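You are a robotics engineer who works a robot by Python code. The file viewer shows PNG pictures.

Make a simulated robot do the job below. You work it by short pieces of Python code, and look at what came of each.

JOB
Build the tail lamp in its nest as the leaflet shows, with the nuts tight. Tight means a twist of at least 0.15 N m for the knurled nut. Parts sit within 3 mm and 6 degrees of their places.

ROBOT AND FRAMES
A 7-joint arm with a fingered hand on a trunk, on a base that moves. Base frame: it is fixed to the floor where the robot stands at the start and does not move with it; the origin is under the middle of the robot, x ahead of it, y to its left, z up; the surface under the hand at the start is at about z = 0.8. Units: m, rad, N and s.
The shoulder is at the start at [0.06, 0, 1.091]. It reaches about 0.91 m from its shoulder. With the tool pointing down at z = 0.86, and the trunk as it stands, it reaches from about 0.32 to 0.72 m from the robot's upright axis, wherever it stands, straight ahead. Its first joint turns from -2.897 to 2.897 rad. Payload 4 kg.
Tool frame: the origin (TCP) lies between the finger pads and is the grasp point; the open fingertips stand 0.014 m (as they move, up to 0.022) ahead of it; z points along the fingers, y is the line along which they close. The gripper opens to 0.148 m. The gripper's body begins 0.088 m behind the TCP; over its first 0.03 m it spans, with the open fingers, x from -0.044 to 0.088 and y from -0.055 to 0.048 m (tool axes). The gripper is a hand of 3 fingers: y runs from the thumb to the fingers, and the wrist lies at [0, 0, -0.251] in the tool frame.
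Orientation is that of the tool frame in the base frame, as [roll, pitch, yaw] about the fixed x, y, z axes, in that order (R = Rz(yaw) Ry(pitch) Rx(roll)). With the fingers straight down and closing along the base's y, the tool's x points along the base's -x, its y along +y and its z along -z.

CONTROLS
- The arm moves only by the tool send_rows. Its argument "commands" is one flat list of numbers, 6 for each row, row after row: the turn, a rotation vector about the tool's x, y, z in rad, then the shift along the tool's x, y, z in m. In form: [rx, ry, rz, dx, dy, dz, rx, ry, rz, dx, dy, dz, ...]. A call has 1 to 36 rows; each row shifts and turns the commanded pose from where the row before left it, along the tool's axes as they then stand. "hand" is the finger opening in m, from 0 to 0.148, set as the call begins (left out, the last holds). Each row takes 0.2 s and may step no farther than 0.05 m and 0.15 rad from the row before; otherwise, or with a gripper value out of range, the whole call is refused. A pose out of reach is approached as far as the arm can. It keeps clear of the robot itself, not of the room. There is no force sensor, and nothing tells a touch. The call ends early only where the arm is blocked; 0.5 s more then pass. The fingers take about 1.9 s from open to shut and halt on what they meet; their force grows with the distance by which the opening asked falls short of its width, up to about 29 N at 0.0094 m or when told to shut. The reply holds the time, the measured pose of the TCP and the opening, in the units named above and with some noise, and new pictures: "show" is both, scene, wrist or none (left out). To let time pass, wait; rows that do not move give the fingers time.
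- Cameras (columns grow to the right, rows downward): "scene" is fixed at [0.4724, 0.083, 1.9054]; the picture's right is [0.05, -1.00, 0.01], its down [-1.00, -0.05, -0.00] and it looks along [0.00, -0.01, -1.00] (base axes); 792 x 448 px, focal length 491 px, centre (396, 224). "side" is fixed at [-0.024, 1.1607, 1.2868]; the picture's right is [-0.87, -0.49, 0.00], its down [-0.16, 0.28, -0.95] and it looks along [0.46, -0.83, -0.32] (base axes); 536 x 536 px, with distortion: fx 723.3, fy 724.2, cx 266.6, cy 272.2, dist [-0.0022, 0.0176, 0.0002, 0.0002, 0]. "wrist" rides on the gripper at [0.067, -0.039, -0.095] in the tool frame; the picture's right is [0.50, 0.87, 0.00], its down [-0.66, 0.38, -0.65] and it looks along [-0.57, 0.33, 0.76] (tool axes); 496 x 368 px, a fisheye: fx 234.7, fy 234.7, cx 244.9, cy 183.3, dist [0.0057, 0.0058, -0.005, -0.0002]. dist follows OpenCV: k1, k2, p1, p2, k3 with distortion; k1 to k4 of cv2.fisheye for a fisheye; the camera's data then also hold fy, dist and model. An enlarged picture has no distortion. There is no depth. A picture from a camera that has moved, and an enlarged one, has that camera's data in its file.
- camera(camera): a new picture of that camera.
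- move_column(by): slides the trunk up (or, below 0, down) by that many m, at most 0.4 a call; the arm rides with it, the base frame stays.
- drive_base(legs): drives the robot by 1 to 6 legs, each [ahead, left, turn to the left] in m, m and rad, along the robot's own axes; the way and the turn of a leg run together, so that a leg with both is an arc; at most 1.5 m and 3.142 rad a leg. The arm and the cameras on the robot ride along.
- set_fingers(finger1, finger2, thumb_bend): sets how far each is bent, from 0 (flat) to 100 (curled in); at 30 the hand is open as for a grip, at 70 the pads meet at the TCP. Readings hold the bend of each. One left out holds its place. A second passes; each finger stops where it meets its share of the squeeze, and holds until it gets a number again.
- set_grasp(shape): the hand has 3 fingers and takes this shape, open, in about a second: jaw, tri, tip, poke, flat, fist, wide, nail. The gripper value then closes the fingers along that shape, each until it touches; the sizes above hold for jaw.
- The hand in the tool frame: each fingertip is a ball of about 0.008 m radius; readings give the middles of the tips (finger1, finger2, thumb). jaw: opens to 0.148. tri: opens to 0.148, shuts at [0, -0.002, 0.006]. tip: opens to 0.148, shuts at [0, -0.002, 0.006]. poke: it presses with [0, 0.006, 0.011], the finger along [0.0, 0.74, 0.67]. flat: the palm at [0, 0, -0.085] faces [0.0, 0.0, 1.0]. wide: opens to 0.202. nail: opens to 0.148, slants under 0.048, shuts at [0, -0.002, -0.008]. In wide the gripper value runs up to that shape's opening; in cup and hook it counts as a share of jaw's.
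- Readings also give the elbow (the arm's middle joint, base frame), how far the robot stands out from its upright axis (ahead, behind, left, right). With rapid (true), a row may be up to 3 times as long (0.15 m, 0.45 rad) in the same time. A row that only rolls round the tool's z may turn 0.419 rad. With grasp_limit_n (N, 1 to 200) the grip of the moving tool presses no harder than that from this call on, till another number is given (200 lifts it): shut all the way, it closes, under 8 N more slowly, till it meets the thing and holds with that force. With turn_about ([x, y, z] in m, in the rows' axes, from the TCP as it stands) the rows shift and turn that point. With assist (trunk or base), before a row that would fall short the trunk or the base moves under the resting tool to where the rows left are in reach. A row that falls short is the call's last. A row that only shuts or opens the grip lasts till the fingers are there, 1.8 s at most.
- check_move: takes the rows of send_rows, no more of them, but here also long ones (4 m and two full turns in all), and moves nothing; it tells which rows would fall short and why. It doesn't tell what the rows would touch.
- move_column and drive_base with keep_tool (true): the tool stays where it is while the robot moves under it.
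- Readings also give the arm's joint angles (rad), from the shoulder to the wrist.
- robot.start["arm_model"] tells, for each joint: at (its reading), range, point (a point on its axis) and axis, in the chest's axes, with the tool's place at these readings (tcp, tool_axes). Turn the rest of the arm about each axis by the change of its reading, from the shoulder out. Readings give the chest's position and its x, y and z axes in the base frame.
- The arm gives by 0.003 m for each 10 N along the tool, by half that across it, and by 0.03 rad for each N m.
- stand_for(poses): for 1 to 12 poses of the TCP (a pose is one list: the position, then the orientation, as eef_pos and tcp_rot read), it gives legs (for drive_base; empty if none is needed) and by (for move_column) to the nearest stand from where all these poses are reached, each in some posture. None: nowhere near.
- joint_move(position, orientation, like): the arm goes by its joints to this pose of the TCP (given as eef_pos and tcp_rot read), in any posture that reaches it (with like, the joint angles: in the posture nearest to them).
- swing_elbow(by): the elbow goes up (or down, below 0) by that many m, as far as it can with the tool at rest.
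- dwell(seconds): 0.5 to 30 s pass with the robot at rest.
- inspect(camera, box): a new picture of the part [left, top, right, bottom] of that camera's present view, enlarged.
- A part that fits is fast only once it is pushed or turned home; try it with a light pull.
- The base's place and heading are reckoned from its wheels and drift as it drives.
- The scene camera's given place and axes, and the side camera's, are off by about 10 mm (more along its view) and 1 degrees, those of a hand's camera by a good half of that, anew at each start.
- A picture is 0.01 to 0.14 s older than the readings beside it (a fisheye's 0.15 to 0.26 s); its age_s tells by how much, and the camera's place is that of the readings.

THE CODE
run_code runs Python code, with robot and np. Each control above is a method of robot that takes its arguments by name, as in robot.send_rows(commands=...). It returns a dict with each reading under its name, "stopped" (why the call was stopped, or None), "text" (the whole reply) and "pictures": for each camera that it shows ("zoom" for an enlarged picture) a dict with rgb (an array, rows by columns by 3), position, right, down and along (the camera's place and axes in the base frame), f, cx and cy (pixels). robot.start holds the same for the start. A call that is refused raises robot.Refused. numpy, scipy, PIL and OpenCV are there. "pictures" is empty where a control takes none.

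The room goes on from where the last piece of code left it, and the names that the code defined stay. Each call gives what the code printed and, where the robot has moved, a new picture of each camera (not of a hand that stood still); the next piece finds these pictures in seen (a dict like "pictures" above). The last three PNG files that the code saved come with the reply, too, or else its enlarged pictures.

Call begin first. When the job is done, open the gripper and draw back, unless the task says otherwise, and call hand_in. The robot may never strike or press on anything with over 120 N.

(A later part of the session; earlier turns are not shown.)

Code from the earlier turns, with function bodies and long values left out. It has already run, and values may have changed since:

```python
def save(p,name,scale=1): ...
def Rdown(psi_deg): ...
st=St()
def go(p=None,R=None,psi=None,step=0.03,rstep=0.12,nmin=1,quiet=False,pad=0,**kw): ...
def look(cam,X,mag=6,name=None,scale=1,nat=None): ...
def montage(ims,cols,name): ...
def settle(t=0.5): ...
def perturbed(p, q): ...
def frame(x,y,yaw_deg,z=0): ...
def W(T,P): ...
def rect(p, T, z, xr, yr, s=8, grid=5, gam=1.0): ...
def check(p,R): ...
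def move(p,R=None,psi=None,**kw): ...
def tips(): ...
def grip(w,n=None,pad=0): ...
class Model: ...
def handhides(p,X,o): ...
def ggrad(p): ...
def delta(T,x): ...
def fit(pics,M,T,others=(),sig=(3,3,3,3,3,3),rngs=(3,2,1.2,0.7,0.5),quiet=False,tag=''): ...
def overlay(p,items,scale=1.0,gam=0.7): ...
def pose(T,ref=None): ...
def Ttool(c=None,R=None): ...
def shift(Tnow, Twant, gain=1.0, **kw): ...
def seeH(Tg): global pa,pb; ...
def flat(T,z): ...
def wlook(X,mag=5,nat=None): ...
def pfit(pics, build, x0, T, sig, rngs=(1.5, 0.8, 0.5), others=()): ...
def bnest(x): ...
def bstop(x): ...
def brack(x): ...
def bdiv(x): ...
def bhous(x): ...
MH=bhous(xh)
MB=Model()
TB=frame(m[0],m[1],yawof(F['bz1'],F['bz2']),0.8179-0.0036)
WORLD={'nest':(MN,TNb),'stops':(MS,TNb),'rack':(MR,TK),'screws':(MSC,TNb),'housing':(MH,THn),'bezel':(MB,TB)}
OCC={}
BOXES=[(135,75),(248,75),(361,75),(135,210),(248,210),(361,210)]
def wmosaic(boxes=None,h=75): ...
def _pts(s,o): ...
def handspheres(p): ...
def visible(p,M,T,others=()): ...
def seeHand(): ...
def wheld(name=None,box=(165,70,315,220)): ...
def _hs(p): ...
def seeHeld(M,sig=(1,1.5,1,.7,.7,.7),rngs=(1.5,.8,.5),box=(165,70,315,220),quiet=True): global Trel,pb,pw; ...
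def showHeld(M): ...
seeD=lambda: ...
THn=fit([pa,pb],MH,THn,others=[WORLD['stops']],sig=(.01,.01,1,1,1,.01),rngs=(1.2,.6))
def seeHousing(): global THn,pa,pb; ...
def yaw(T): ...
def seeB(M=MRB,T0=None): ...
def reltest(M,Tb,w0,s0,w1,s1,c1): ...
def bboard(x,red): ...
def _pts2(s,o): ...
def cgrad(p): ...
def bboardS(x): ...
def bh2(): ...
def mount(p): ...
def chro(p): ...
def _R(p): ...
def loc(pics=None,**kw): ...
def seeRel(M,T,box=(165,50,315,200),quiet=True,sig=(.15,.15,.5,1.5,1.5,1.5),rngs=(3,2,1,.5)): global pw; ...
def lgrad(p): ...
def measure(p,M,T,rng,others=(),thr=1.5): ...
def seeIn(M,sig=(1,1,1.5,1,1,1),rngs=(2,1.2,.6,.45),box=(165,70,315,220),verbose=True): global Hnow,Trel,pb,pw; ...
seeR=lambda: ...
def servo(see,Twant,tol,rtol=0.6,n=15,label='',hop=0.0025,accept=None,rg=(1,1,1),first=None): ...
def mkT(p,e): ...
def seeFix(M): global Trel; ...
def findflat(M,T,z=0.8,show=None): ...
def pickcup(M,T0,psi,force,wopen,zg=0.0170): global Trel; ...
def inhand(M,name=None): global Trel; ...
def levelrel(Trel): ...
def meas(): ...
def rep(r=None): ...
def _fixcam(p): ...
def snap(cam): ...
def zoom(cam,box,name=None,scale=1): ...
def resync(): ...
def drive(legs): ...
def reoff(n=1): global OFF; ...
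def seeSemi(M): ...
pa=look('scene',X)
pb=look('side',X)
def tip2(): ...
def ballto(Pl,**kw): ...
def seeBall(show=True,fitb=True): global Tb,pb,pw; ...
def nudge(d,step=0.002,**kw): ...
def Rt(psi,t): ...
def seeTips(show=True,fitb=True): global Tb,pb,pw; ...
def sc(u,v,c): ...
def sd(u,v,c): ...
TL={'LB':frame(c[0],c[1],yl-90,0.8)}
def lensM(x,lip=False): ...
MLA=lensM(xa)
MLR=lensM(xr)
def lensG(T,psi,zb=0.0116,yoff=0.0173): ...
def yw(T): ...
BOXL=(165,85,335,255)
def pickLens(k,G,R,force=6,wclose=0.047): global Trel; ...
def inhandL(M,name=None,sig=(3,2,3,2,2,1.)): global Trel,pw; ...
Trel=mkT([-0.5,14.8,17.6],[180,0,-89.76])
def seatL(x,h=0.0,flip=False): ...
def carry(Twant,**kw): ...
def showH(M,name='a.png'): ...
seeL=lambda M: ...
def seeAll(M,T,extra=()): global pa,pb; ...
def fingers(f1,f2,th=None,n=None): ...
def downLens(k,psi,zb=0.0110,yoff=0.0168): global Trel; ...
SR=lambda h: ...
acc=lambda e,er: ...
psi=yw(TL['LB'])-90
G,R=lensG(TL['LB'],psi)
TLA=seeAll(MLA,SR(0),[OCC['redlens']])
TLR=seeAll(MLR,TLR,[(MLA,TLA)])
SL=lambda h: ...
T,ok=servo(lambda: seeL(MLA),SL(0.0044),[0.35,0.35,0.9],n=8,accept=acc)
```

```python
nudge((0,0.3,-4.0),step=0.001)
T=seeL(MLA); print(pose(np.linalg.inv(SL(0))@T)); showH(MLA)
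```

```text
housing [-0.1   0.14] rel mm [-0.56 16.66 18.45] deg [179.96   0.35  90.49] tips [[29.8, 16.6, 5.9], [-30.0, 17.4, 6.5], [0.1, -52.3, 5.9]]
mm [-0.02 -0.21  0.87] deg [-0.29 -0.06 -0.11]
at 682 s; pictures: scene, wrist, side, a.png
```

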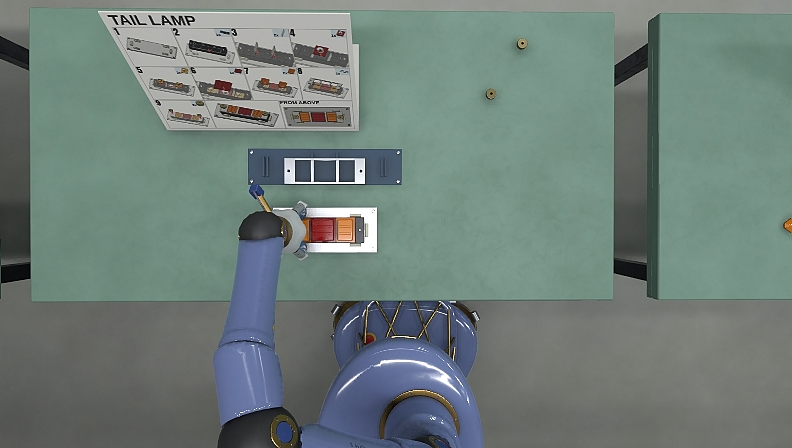

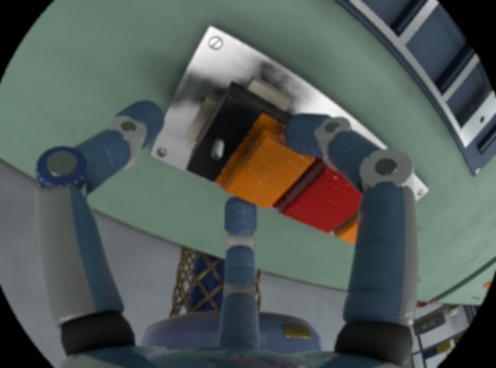

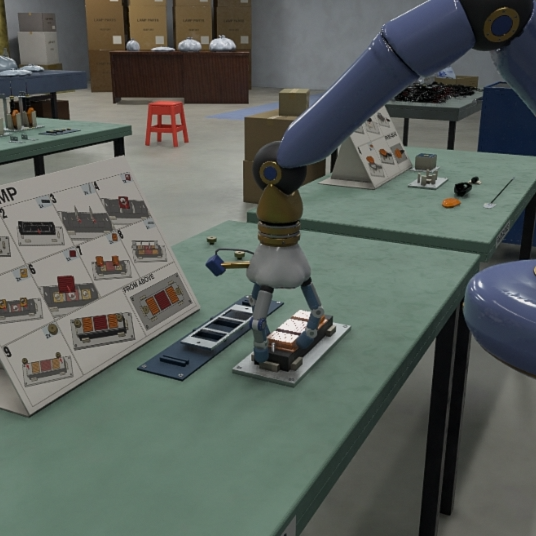

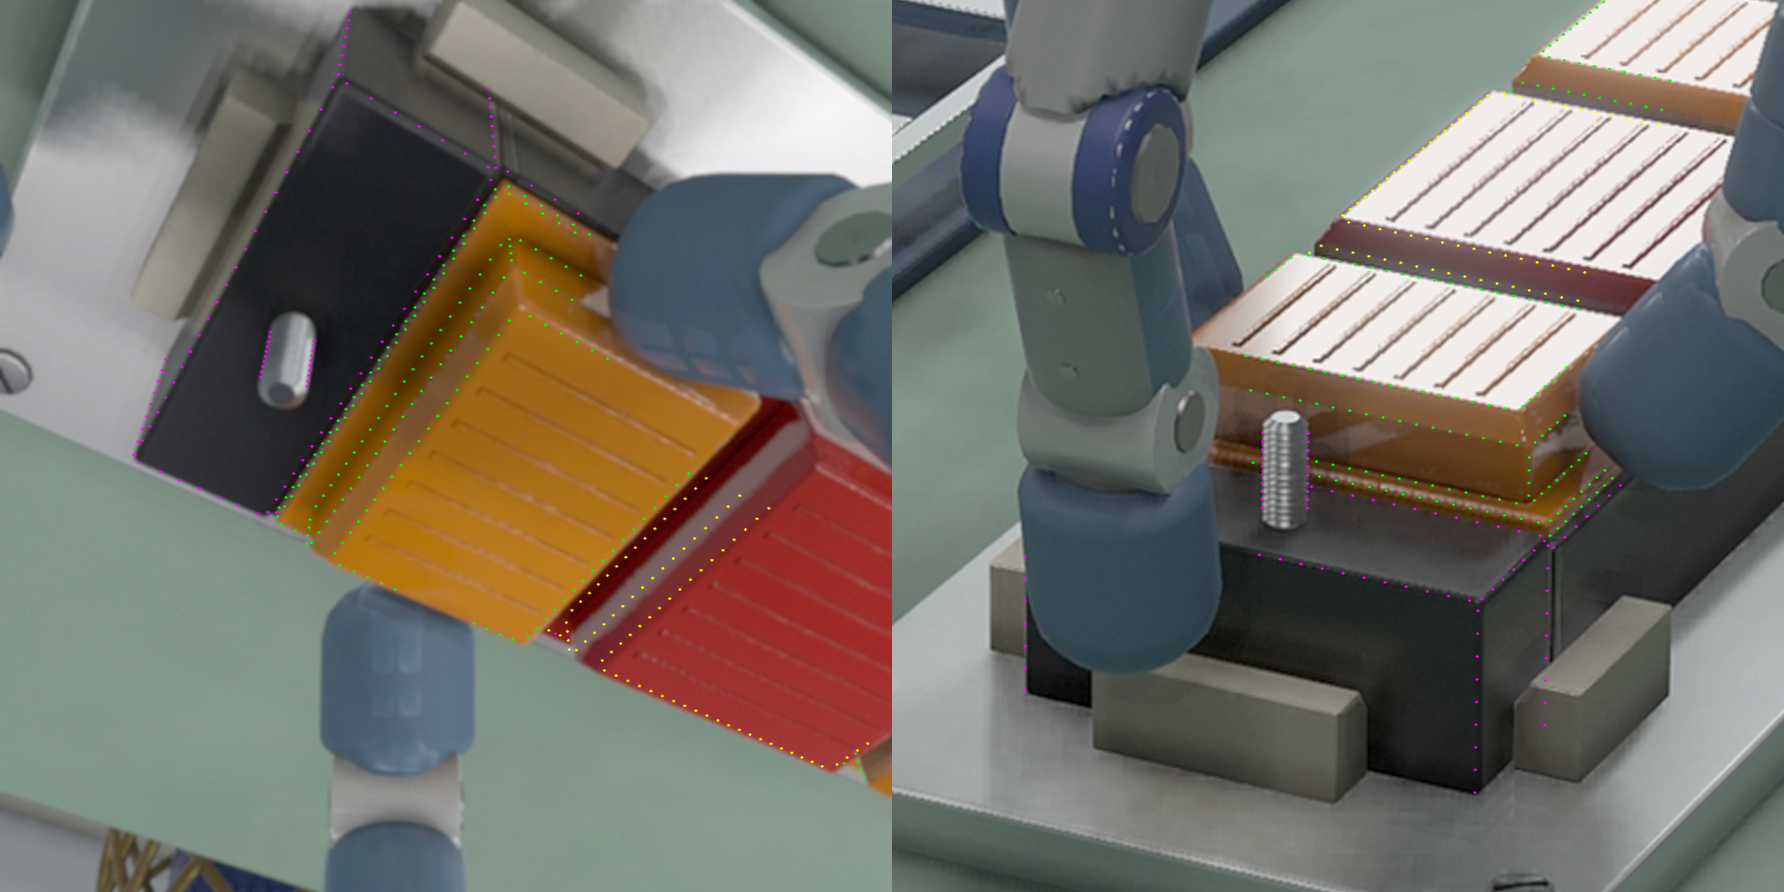

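```python
nudge((0.2,0.2,-0.9),step=0.001)
fingers(52,52); settle(1.0); print(tips())
assert abs(st.r['fingertips'][0][0])>0.033 and abs(st.r['fingertips'][1][0])>0.033
go(st.p+[0,0,0.03],step=0.006,pad=1,quiet=True)
go(st.p+[0,0,0.04],quiet=True,grasp_limit_n=20)
move(np.array([0.55,-0.08,0.93]),psi=-90,quiet=True,hand=0.08); settle()
OCC.pop('amberL',None); OCC['lensL']=(MLA,SL(0.0003))
TLB=seeAll(MLA,SL(0.0003),[OCC['redlens']]); TLR=seeAll(MLR,TLR,[(MLA,TLB)]); TLA=seeAll(MLA,TLA,[(MLR,TLR),(MLA,TLB)])
OCC['redlens']=(MLR,TLR); OCC['lensR']=(MLA,TLA); OCC['lensL']=(MLA,TLB)
im1=rect(pa,THn,0.024,(-100,100),(-40,40),7,gam=0.9,grid=0)
pz=look('scene',TB[:3,3]); print(pose(TB),[np.round(b*1000,2).tolist() for b in MB.boxes],list(WORLD))
im2=rect(pz,TB,0.8179-TB[2,3],(-100,100),(-40,40),7,gam=0.9,grid=0)
save(np.vstack([im1,im2]),'a.png')
pz2=look('side',TB[:3,3],4.5); save(pz2,'b.png',2)
```

```text
fingers [53.0, 52.0, 46.0] [[35.9, 19.6, 6.7], [-35.5, 19.7, 6.8], [0.1, -52.3, 5.9]]
[[36.2, 21.1, 6.5], [-35.5, 19.7, 6.8], [0.1, -52.3, 5.9]]
housing mm [-0.28 -0.2   0.  ] deg [-0.    0.01  0.24]
 fit n 494 med 0.11 d deg [ 0.1  -0.15  0.08] mm [0.35 0.06 0.09] sd [0.1  0.12 0.09] [0.04 0.04 0.03]
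part mm [-48.06   0.38  19.69] deg [ 0.1  -0.15  0.09]
housing mm [-0.29 -0.16  0.  ] deg [-0.    0.01  0.22]
 fit n 549 med 0.13 d deg [-0.27  0.03  0.38] mm [ 0.57 -0.14  0.09] sd [0.11 0.1  0.08] [0.03 0.03 0.04]
part mm [-0.35  0.62 19.73] deg [ 0.26 -0.29  0.22]
housing mm [-0.29 -0.16  0.  ] deg [-0.    0.01  0.21]
 fit n 451 med 0.12 d deg [-0.16  0.15  0.12] mm [ 0.02 -0.03 -0.04] sd [0.12 0.12 0.11] [0.04 0.04 0.04]
part mm [47.94  0.66 19.57] deg [ -0.14   0.31 179.8 ]
mm [575.37 225.77 814.3 ] deg [  0.     0.   -87.17] [[[-88.0, -27.6, 0.0], [-65.3, 27.6, 3.6]], [[65.3, -27.6, 0.0], [88.0, 27.6, 3.6]], [[-65.3, 23.6, 0.0], [65.3, 27.6, 3.6]], [[24.5, -23.6, 0.0], [30.5, 23.6, 3.6]], [[-65.3, -27.6, 0.0], [65.3, -23.6, 3.6]], [[-30.5, -23.6, 0.0], [-24.5, 23.6, 3.6]]] ['nest', 'stops', 'rack', 'screws', 'housing', 'bezel']
at 691 s; pictures: scene, wrist, side, a.png, b.png
```

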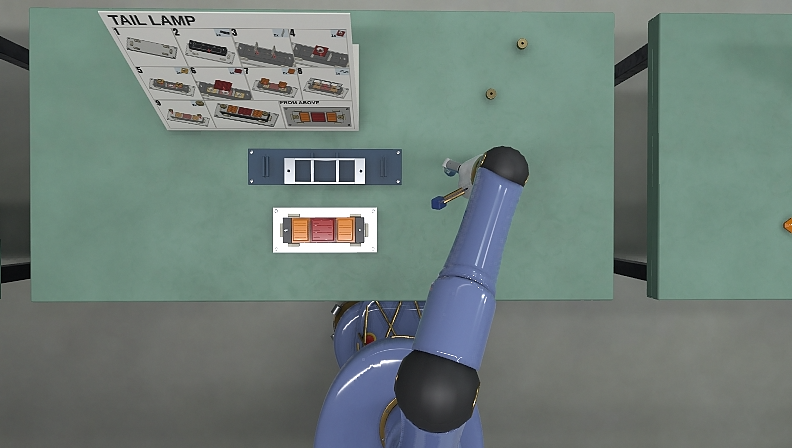

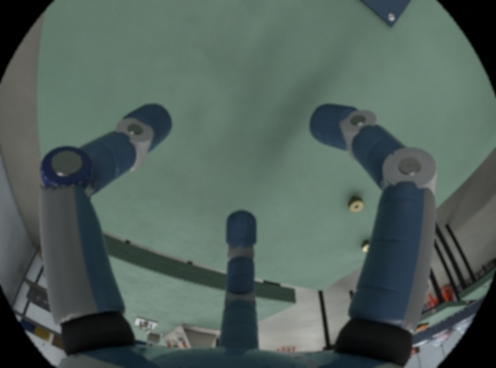

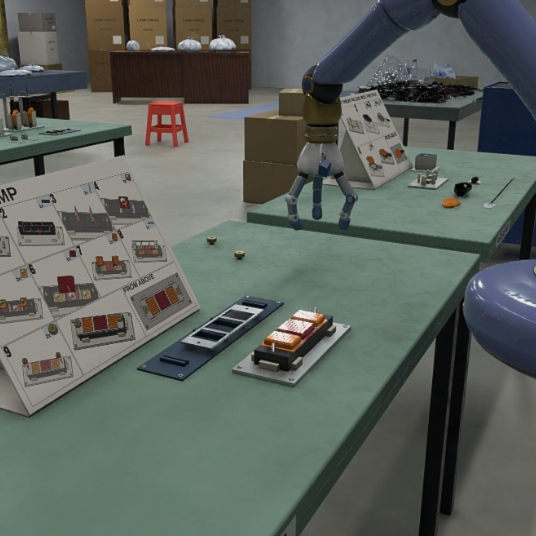

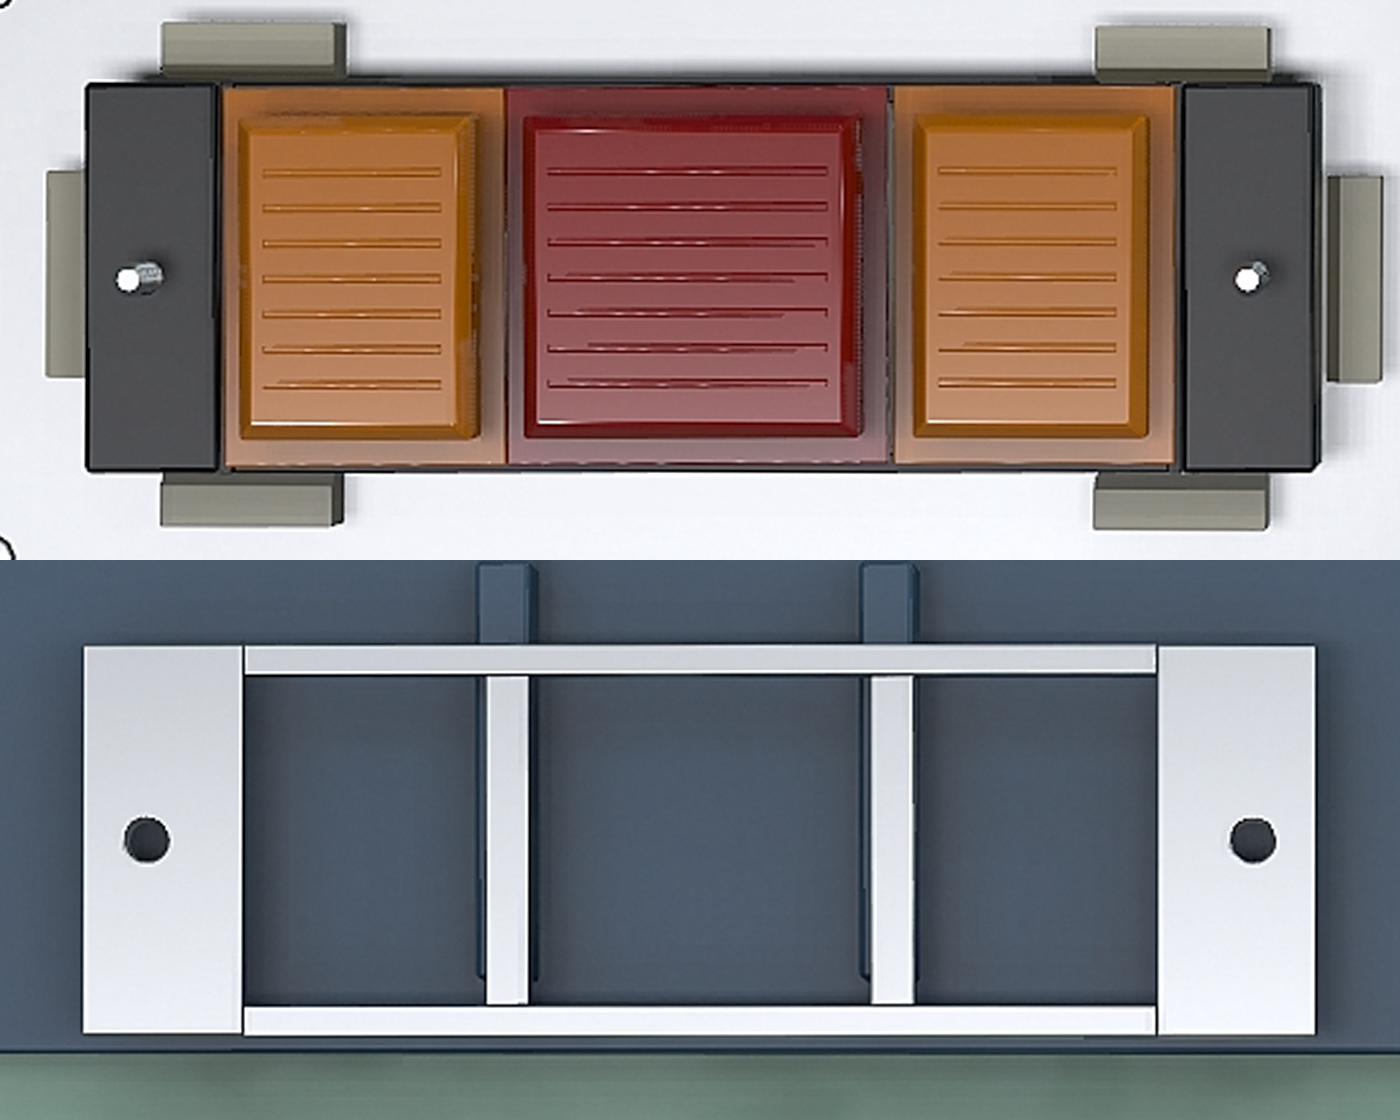

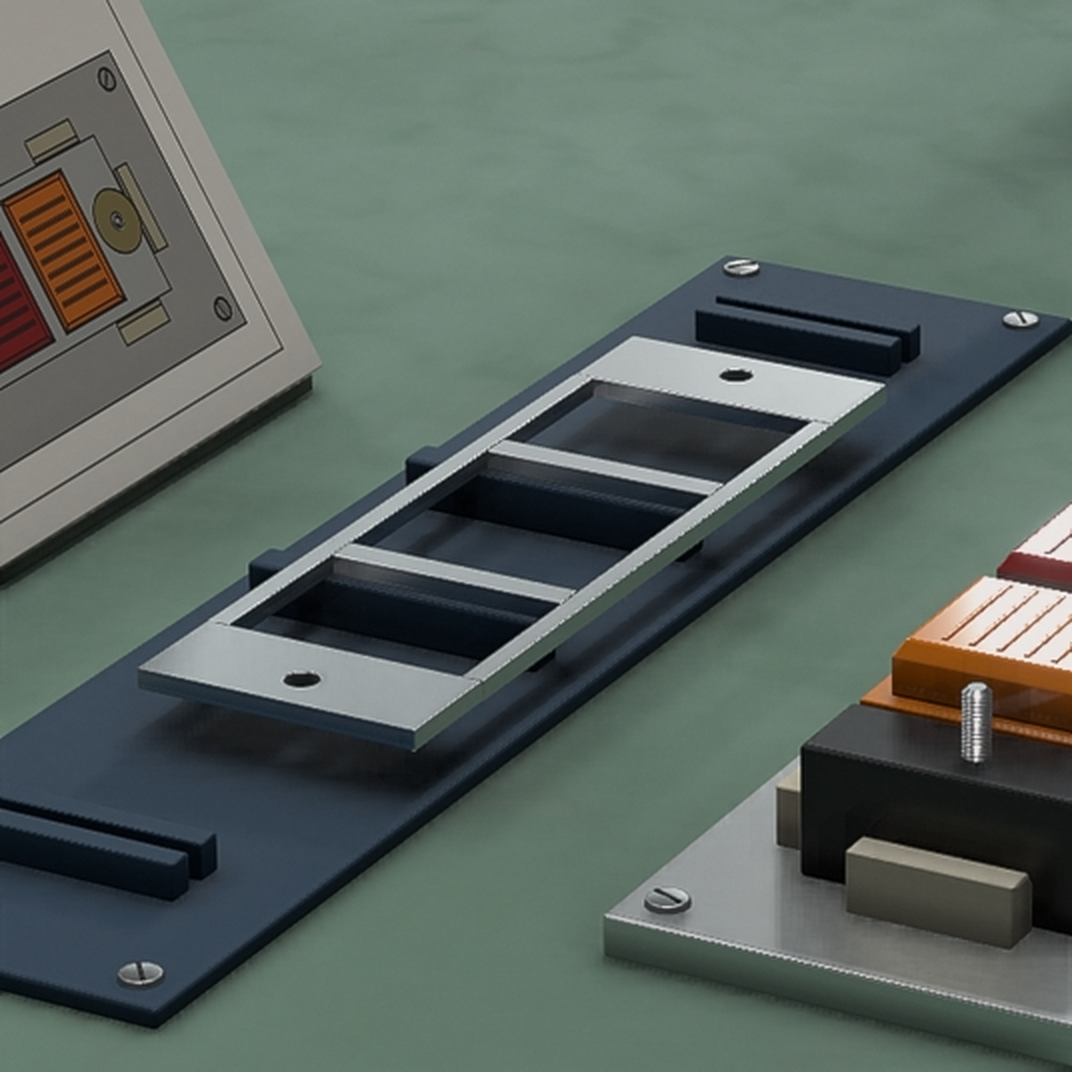

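```python
print(BOXES)
TB0=TB.copy()
TB=fit([pz,pz2],MB,TB,others=[WORLD['rack']],sig=(.01,.01,1,1,1,.01),rngs=(1.5,1,.5)); print(pose(TB)); WORLD['bezel']=(MB,TB)
RB=Rdown(yw(TB))
GB=W(TB,[0,0,0.0015])-RB@np.array([0,-0.0104,0.0060]); print(GB,check(GB,RB))
fingers(43,43,44,20)
move(GB+[0,0,0.08],R=RB,quiet=True); move(GB+[0,0,0.022],R=RB,step=0.012,pad=2); settle()
T=seeHand(); print(pose(T),(T[:3,3]-GB)*1000)
its=list(WORLD.values())+list(OCC.values())
montage([overlay(p,its,1.2) for p in st.pics],3,'a.png')
```

```text
[(135, 75), (248, 75), (361, 75), (135, 210), (248, 210), (361, 210)]
 fit n 862 med 0.13 d deg [ 0.   -0.   -0.04] mm [0.01 0.05 0.  ] sd [0.01 0.01 0.02] [0.03 0.02 0.01]
mm [575.42 225.76 814.3 ] deg [  0.    -0.   -87.21]
[0.5858 0.2263 0.8218] every row is in reach
fingertips at the last pose, as now bent (base frame): [[0.606, 0.268, 0.817], [0.611, 0.186, 0.817], [0.537, 0.223, 0.817]]
fingers [43.0, 43.0, 45.0] [[49.9, 28.9, 5.6], [-49.6, 28.7, 6.0], [-0.5, -56.9, 5.7]]
t 697.0 pos [0.585  0.2241 0.8451] psi -87.35 err mm [-0.8 -2.2  1.3] rot err [-0.02  0.38 -0.14] w 0.0836 
mm [585.96 224.93 843.98] deg [-179.77   -0.12   92.73] [ 0.1528 -1.3332 22.1739]
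at 698 s; pictures: scene, wrist, side, a.png
```

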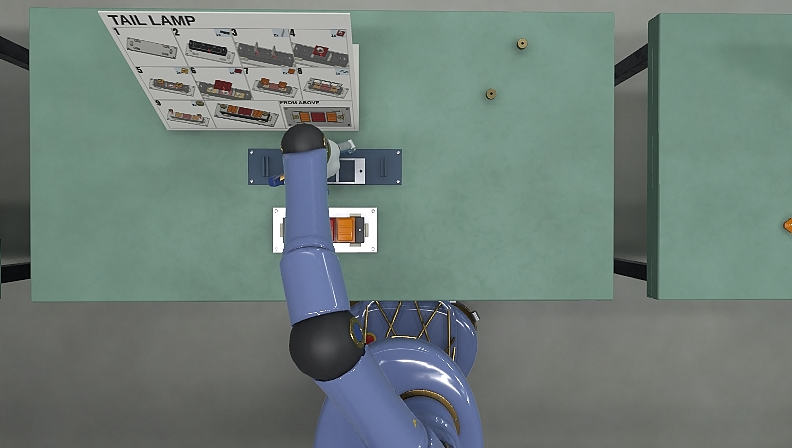

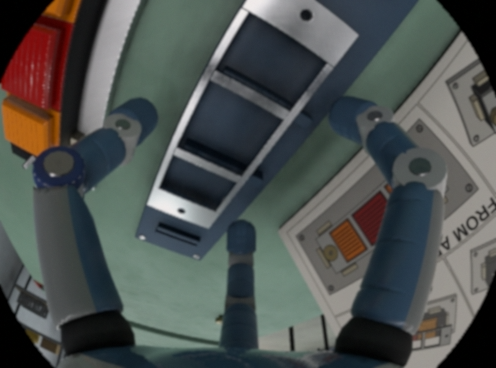

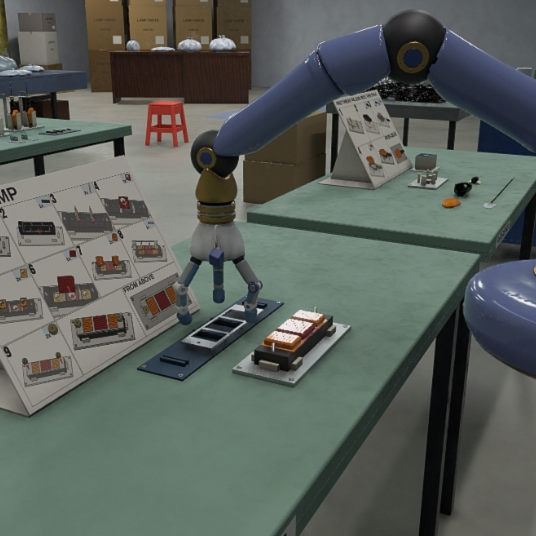

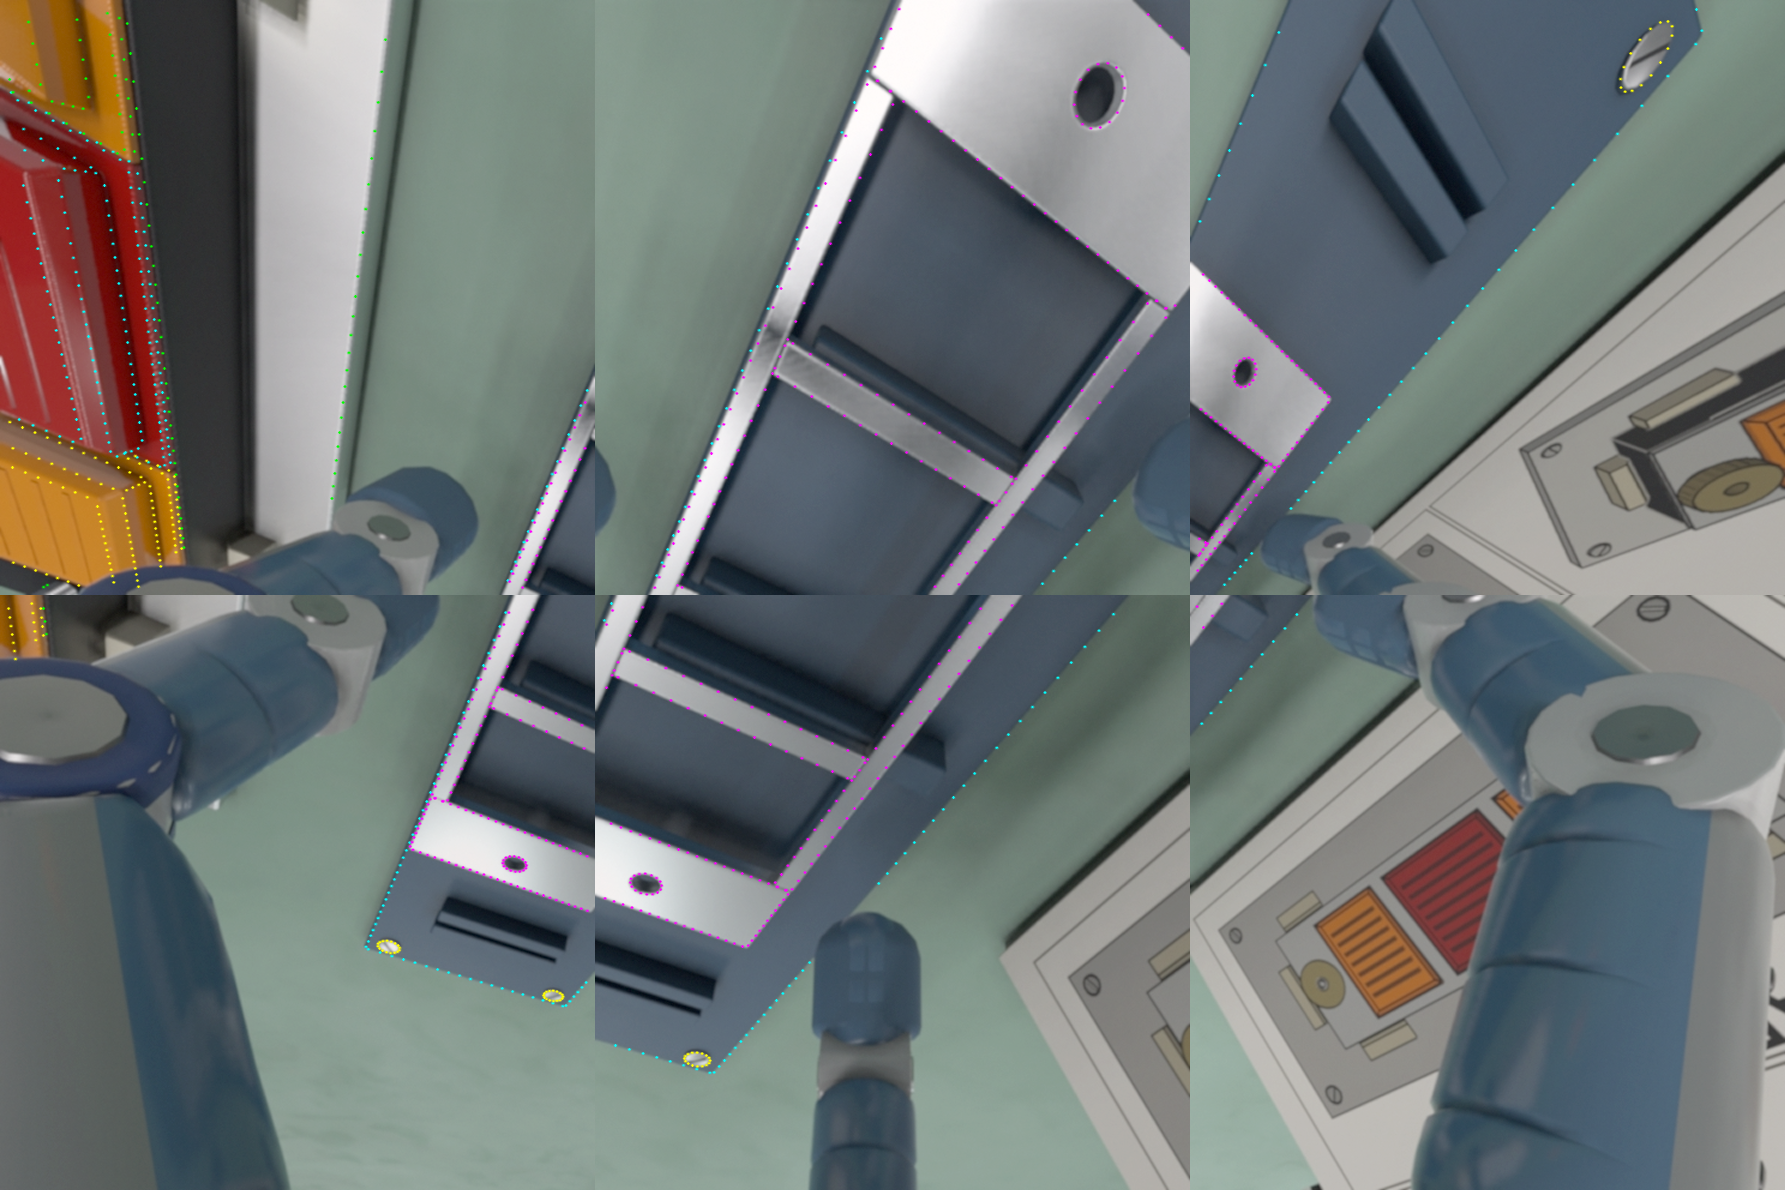

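```python
shift(T,Ttool(GB+[0,0,0.0003],RB),step=0.004,pad=2)
def seeH2():
    settle(0.5); return seeHand()
T,ok=servo(seeH2,Ttool(GB,RB),[1.2,0.8,0.5],rtol=0.8,n=8,rg=(1,1,1))
Trel=np.linalg.inv(T)@TB; print(pose(Trel))
WORLD.pop('bezel')
fingers(47,47,46,6)
st.r=robot.set_fingers(thumb_bend=54); settle(1.0); print(st.r['bend'],tips())
BB=[(300,75),(235,110),(190,190)]
def bezpics(): return wmosaic(BB)
def inhandB(sig=(2,1,1.5,1.5,2,1),name=None):
    global Trel
    settle(0.5); pics=bezpics(); Tt=Ttool(*pics[0]['tcp'])
    Tq=fit(pics,MB,Tt@Trel,sig=sig,rngs=(3,2,1.2,.6,.45)); Trel=np.linalg.inv(Tt)@Tq; print('in hand',pose(Trel),tips())
    if name:
        s=look('side',Tq[:3,3],4.5)
        montage([overlay(p,[(MB,Tq)],1.5) for p in pics]+[overlay(s,[(MB,Tq)],1.5)[30:774,30:774]],2,name)
inhandB(name='a.png')
```

```text
0 e mm [0.07 0.43 0.37] deg [-0.12  0.12  0.05] OK
mm [ -0.1  -10.85   7.11] deg [179.88   0.12 179.95]
fingers [47.0, 47.0, 46.0] [[44.1, 24.4, 5.8], [-43.9, 24.3, 6.2], [0.9, -52.9, 6.1]]
[47.0, 47.0, 52.0] [[44.3, 26.6, 6.8], [-44.6, 25.9, 7.2], [-0.4, -41.8, 7.0]]
 fit n 407 med 0.06 d deg [-0.07 -0.03  0.  ] mm [-0.08 -1.23 -0.47] sd [0.14 0.04 0.03] [0.02 0.02 0.05]
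in hand mm [ -0.02 -12.08   7.57] deg [179.82   0.15 179.95] [[44.3, 26.6, 6.8], [-44.6, 25.9, 7.2], [-0.4, -41.8, 7.0]]
at 704 s; pictures: scene, wrist, side, a.png
```

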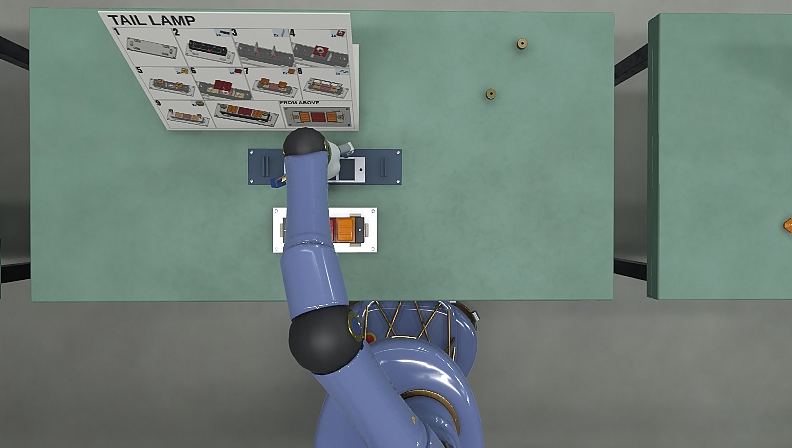

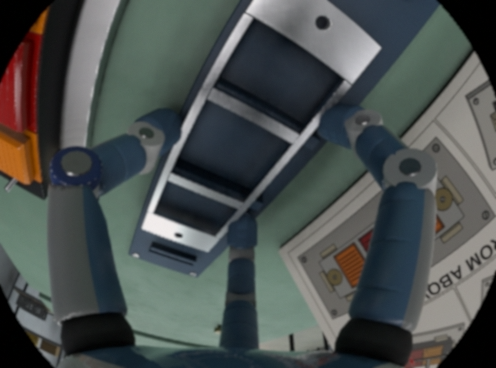

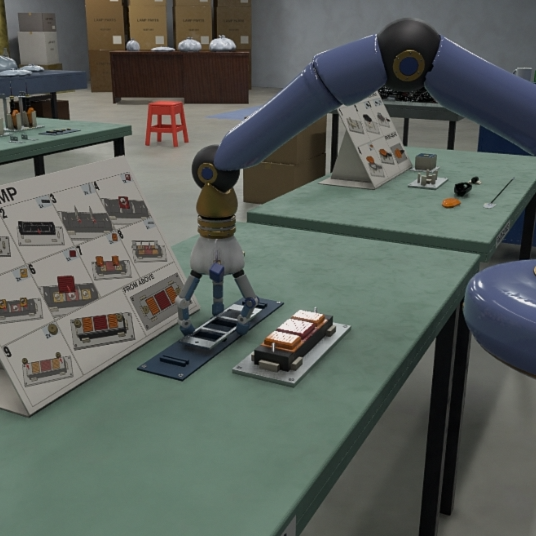

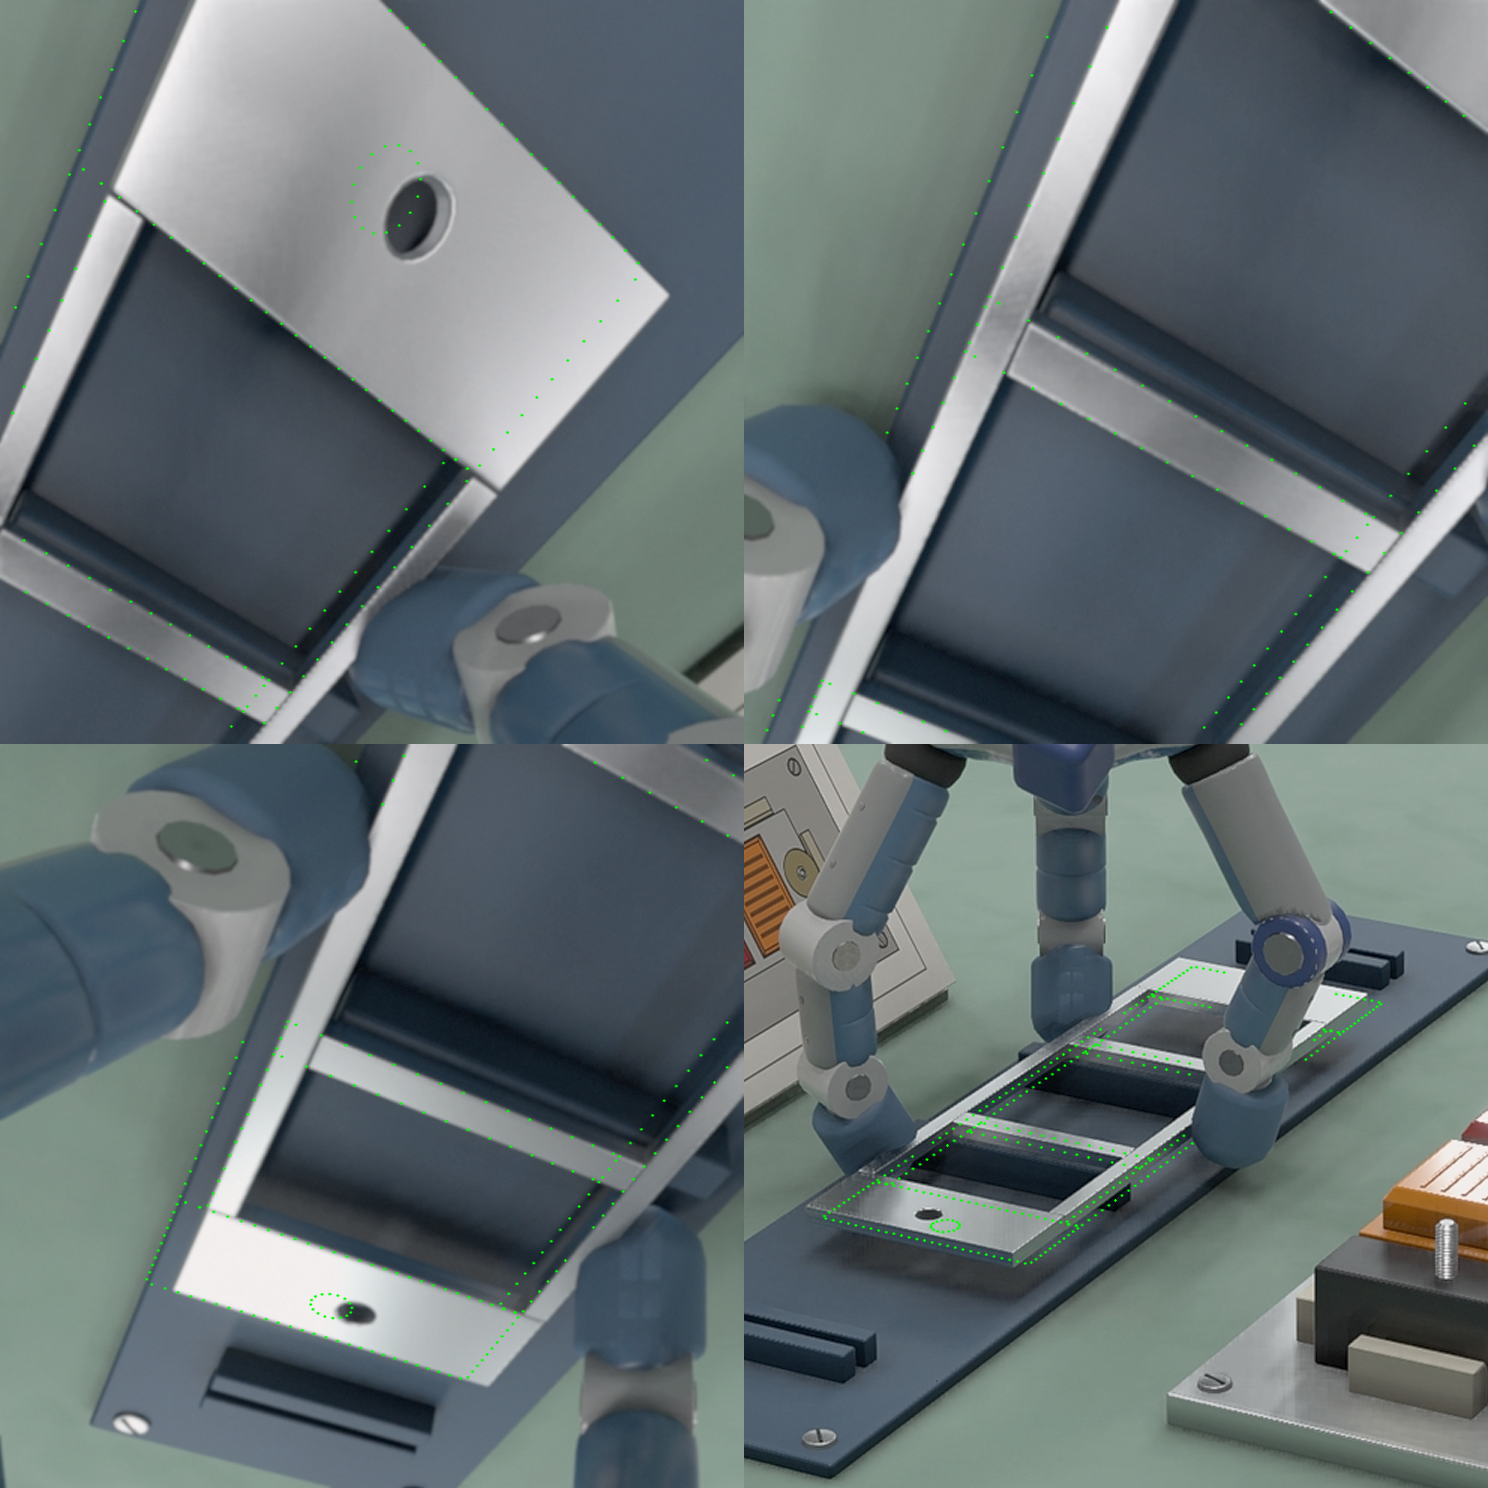

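```python
Trel=mkT([0,-7.7,7.5],[179.9,0.1,179.95])
inhandB(sig=(2,1,1.5,1,1,1))
go(st.p+[0,0,0.006],step=0.002,pad=1); inhandB(sig=(2,1,1.5,1,1,1)); settle(1.5); inhandB(sig=(2,1,1.5,1,1,1),name='a.png')
```

```text
fit n 495 med 0.09 d deg [ 0.31 -0.01  0.03] mm [ 0.02 -0.17 -0.05] sd [0.13 0.04 0.03] [0.02 0.02 0.05]
in hand mm [-0.03 -7.87  7.55] deg [-179.79    0.11  179.92] [[44.3, 26.6, 6.8], [-44.6, 25.9, 7.2], [-0.4, -41.8, 7.0]]
t 705.9 pos [0.5854 0.227  0.8283] psi -87.30 err mm [-0.3 -0.6  0.4] rot err [ 0.12  0.03 -0.13] w 0.0657 
 fit n 498 med 0.09 d deg [-0.06 -0.01  0.02] mm [ 0.01 -0.05 -0.39] sd [0.13 0.04 0.03] [0.02 0.02 0.05]
in hand mm [-0.03 -7.92  7.95] deg [-179.85    0.12  179.9 ] [[44.3, 26.6, 6.8], [-44.6, 25.9, 7.2], [-0.4, -41.8, 7.0]]
 fit n 498 med 0.09 d deg [-0.03 -0.   -0.  ] mm [-0. -0.  0.] sd [0.13 0.04 0.03] [0.02 0.02 0.05]
in hand mm [-0.03 -7.92  7.94] deg [-179.88    0.12  179.9 ] [[44.3, 26.6, 6.8], [-44.6, 25.9, 7.2], [-0.4, -41.8, 7.0]]
at 708 s; pictures: scene, wrist, side, a.png
```

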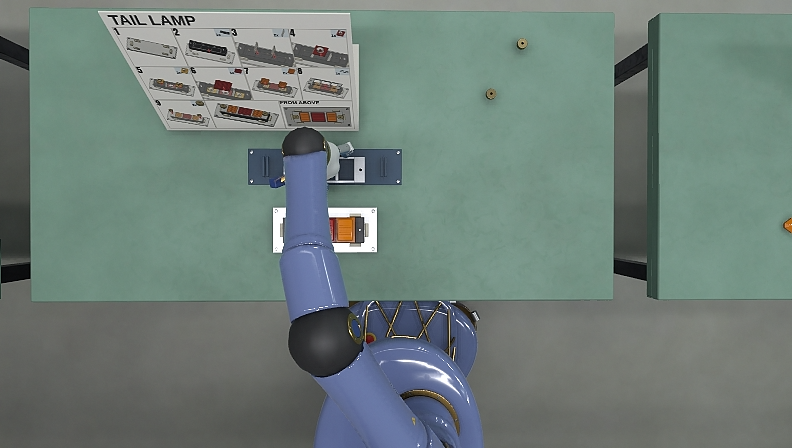

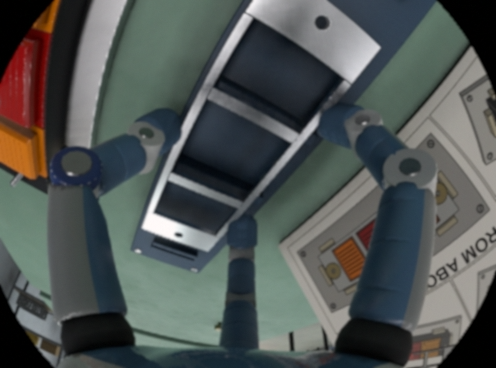

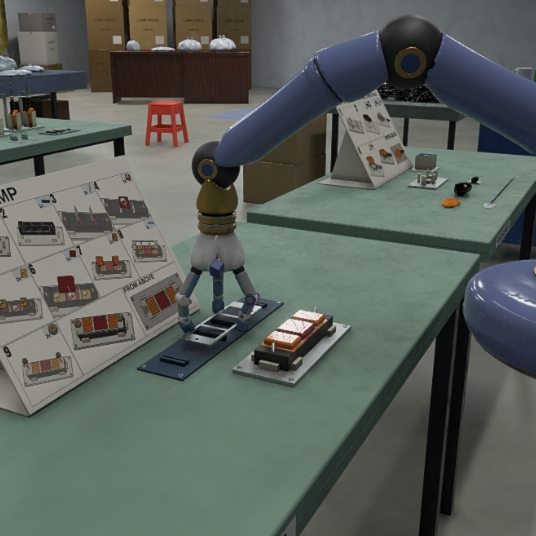

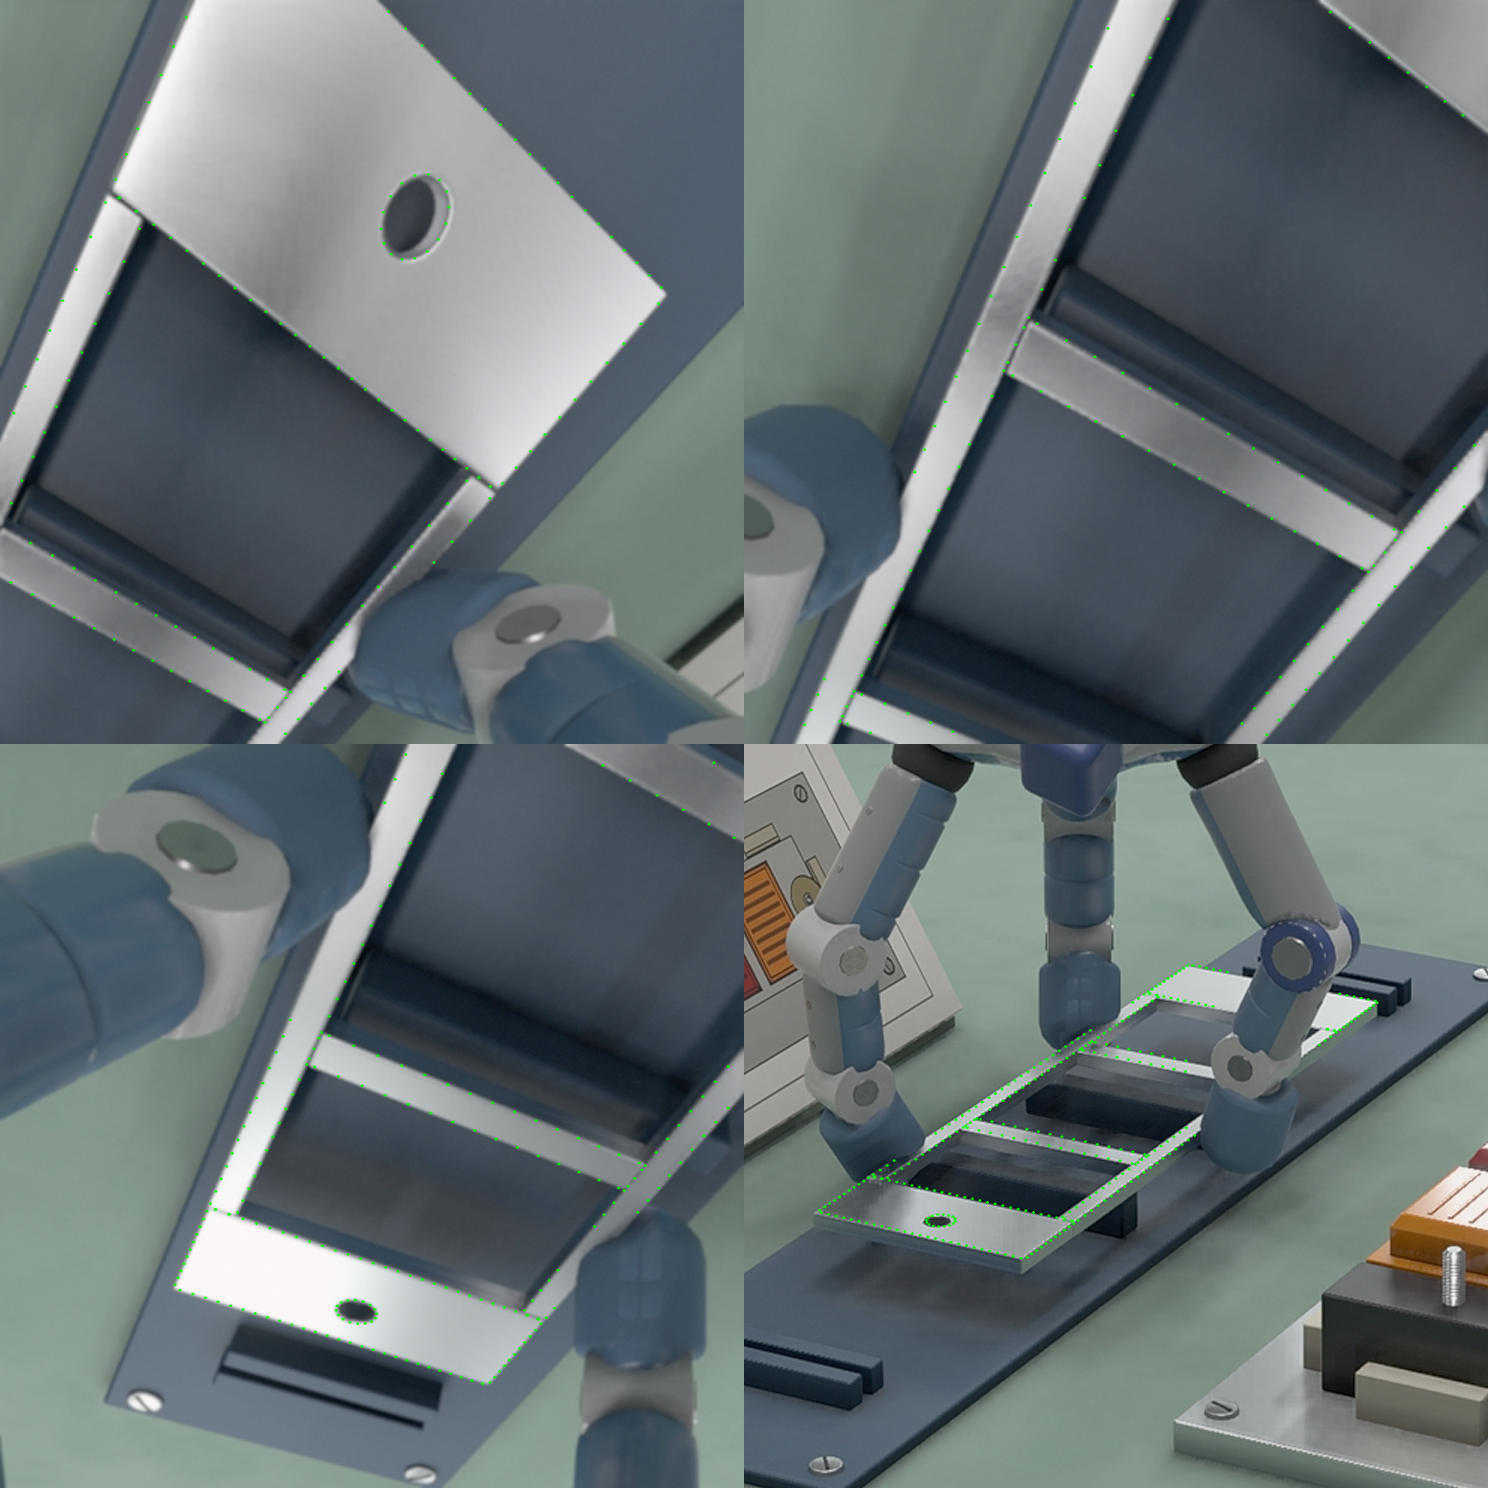

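```python
def SB(h,y=0.0002): return THn@frame(0,y,0,0.0239+h)
def seeB(show=None):
    global Trel,Hnow,pb,PB
    settle(0.5); pics=wmosaic(); held=(MB,st.camT@Trel)
    T=loc(pics,rngs=(2.5,1.2,0.6),extra=[held]); held=(MB,T@Trel)
    PB=[perturbed(p,st.q) for p in bezpics()]; pb=look('side',W(THn,[0,0,0.02]),5)
    Hnow=fit(st.pics+PB+[pb],MH,WORLD['housing'][1],others=[WORLD['stops'],held]+list(OCC.values()),sig=(.01,.01,.3,.5,.5,.01),rngs=(1,.5),quiet=True); WORLD['housing']=(MH,Hnow)
    Td=fit(PB+[pb],MB,T@Trel,others=[WORLD['housing'],WORLD['stops']]+list(OCC.values()),sig=(1,.5,.5,.7,.7,.7),rngs=(1.5,.9,.6,.45),quiet=True); Trel=np.linalg.inv(T)@Td; st.Td=Td
    print('      housing',pose(np.linalg.inv(THn)@Hnow),'rel',pose(Trel),'tips',tips())
    if show:
        its=[(MB,Td),WORLD['housing']]+list(OCC.values())
        zs=[perturbed(look('wrist',W(Td,[x,0,0]),6),st.q) for x in (-0.079,0.079)]
        save(np.hstack([np.vstack([overlay(z,its,1.08)[:535,:535] for z in zs]),overlay(pb,its,2)[:1070,:1070]]),show)
    return THn@np.linalg.inv(Hnow)@Td
go(np.array([st.p[0],st.p[1],0.872]),step=0.008,quiet=True)
carry(SB(0.031),step=0.015,quiet=True)
carry(SB(0.0165),step=0.005,pad=2)
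T=seeB('a.png'); print(pose(np.linalg.inv(SB(0))@T))
```

```text
t 713.5 pos [0.4541 0.2199 0.8574] psi -87.30 err mm [ 0.2 -1.5  1.1] rot err [-0.02  0.03 -0.23] w 0.0657 
      housing mm [-0.54  0.29  0.  ] deg [-0.    0.    0.13] rel mm [-0.01 -7.94  7.87] deg [-179.98    0.05  179.9 ] tips [[44.3, 26.6, 6.8], [-44.6, 25.9, 7.2], [-0.4, -41.8, 7.0]]
mm [ 2.39 -0.21 16.72] deg [-0.13  0.09 -0.28]
at 714 s; pictures: scene, wrist, side, a.png
```

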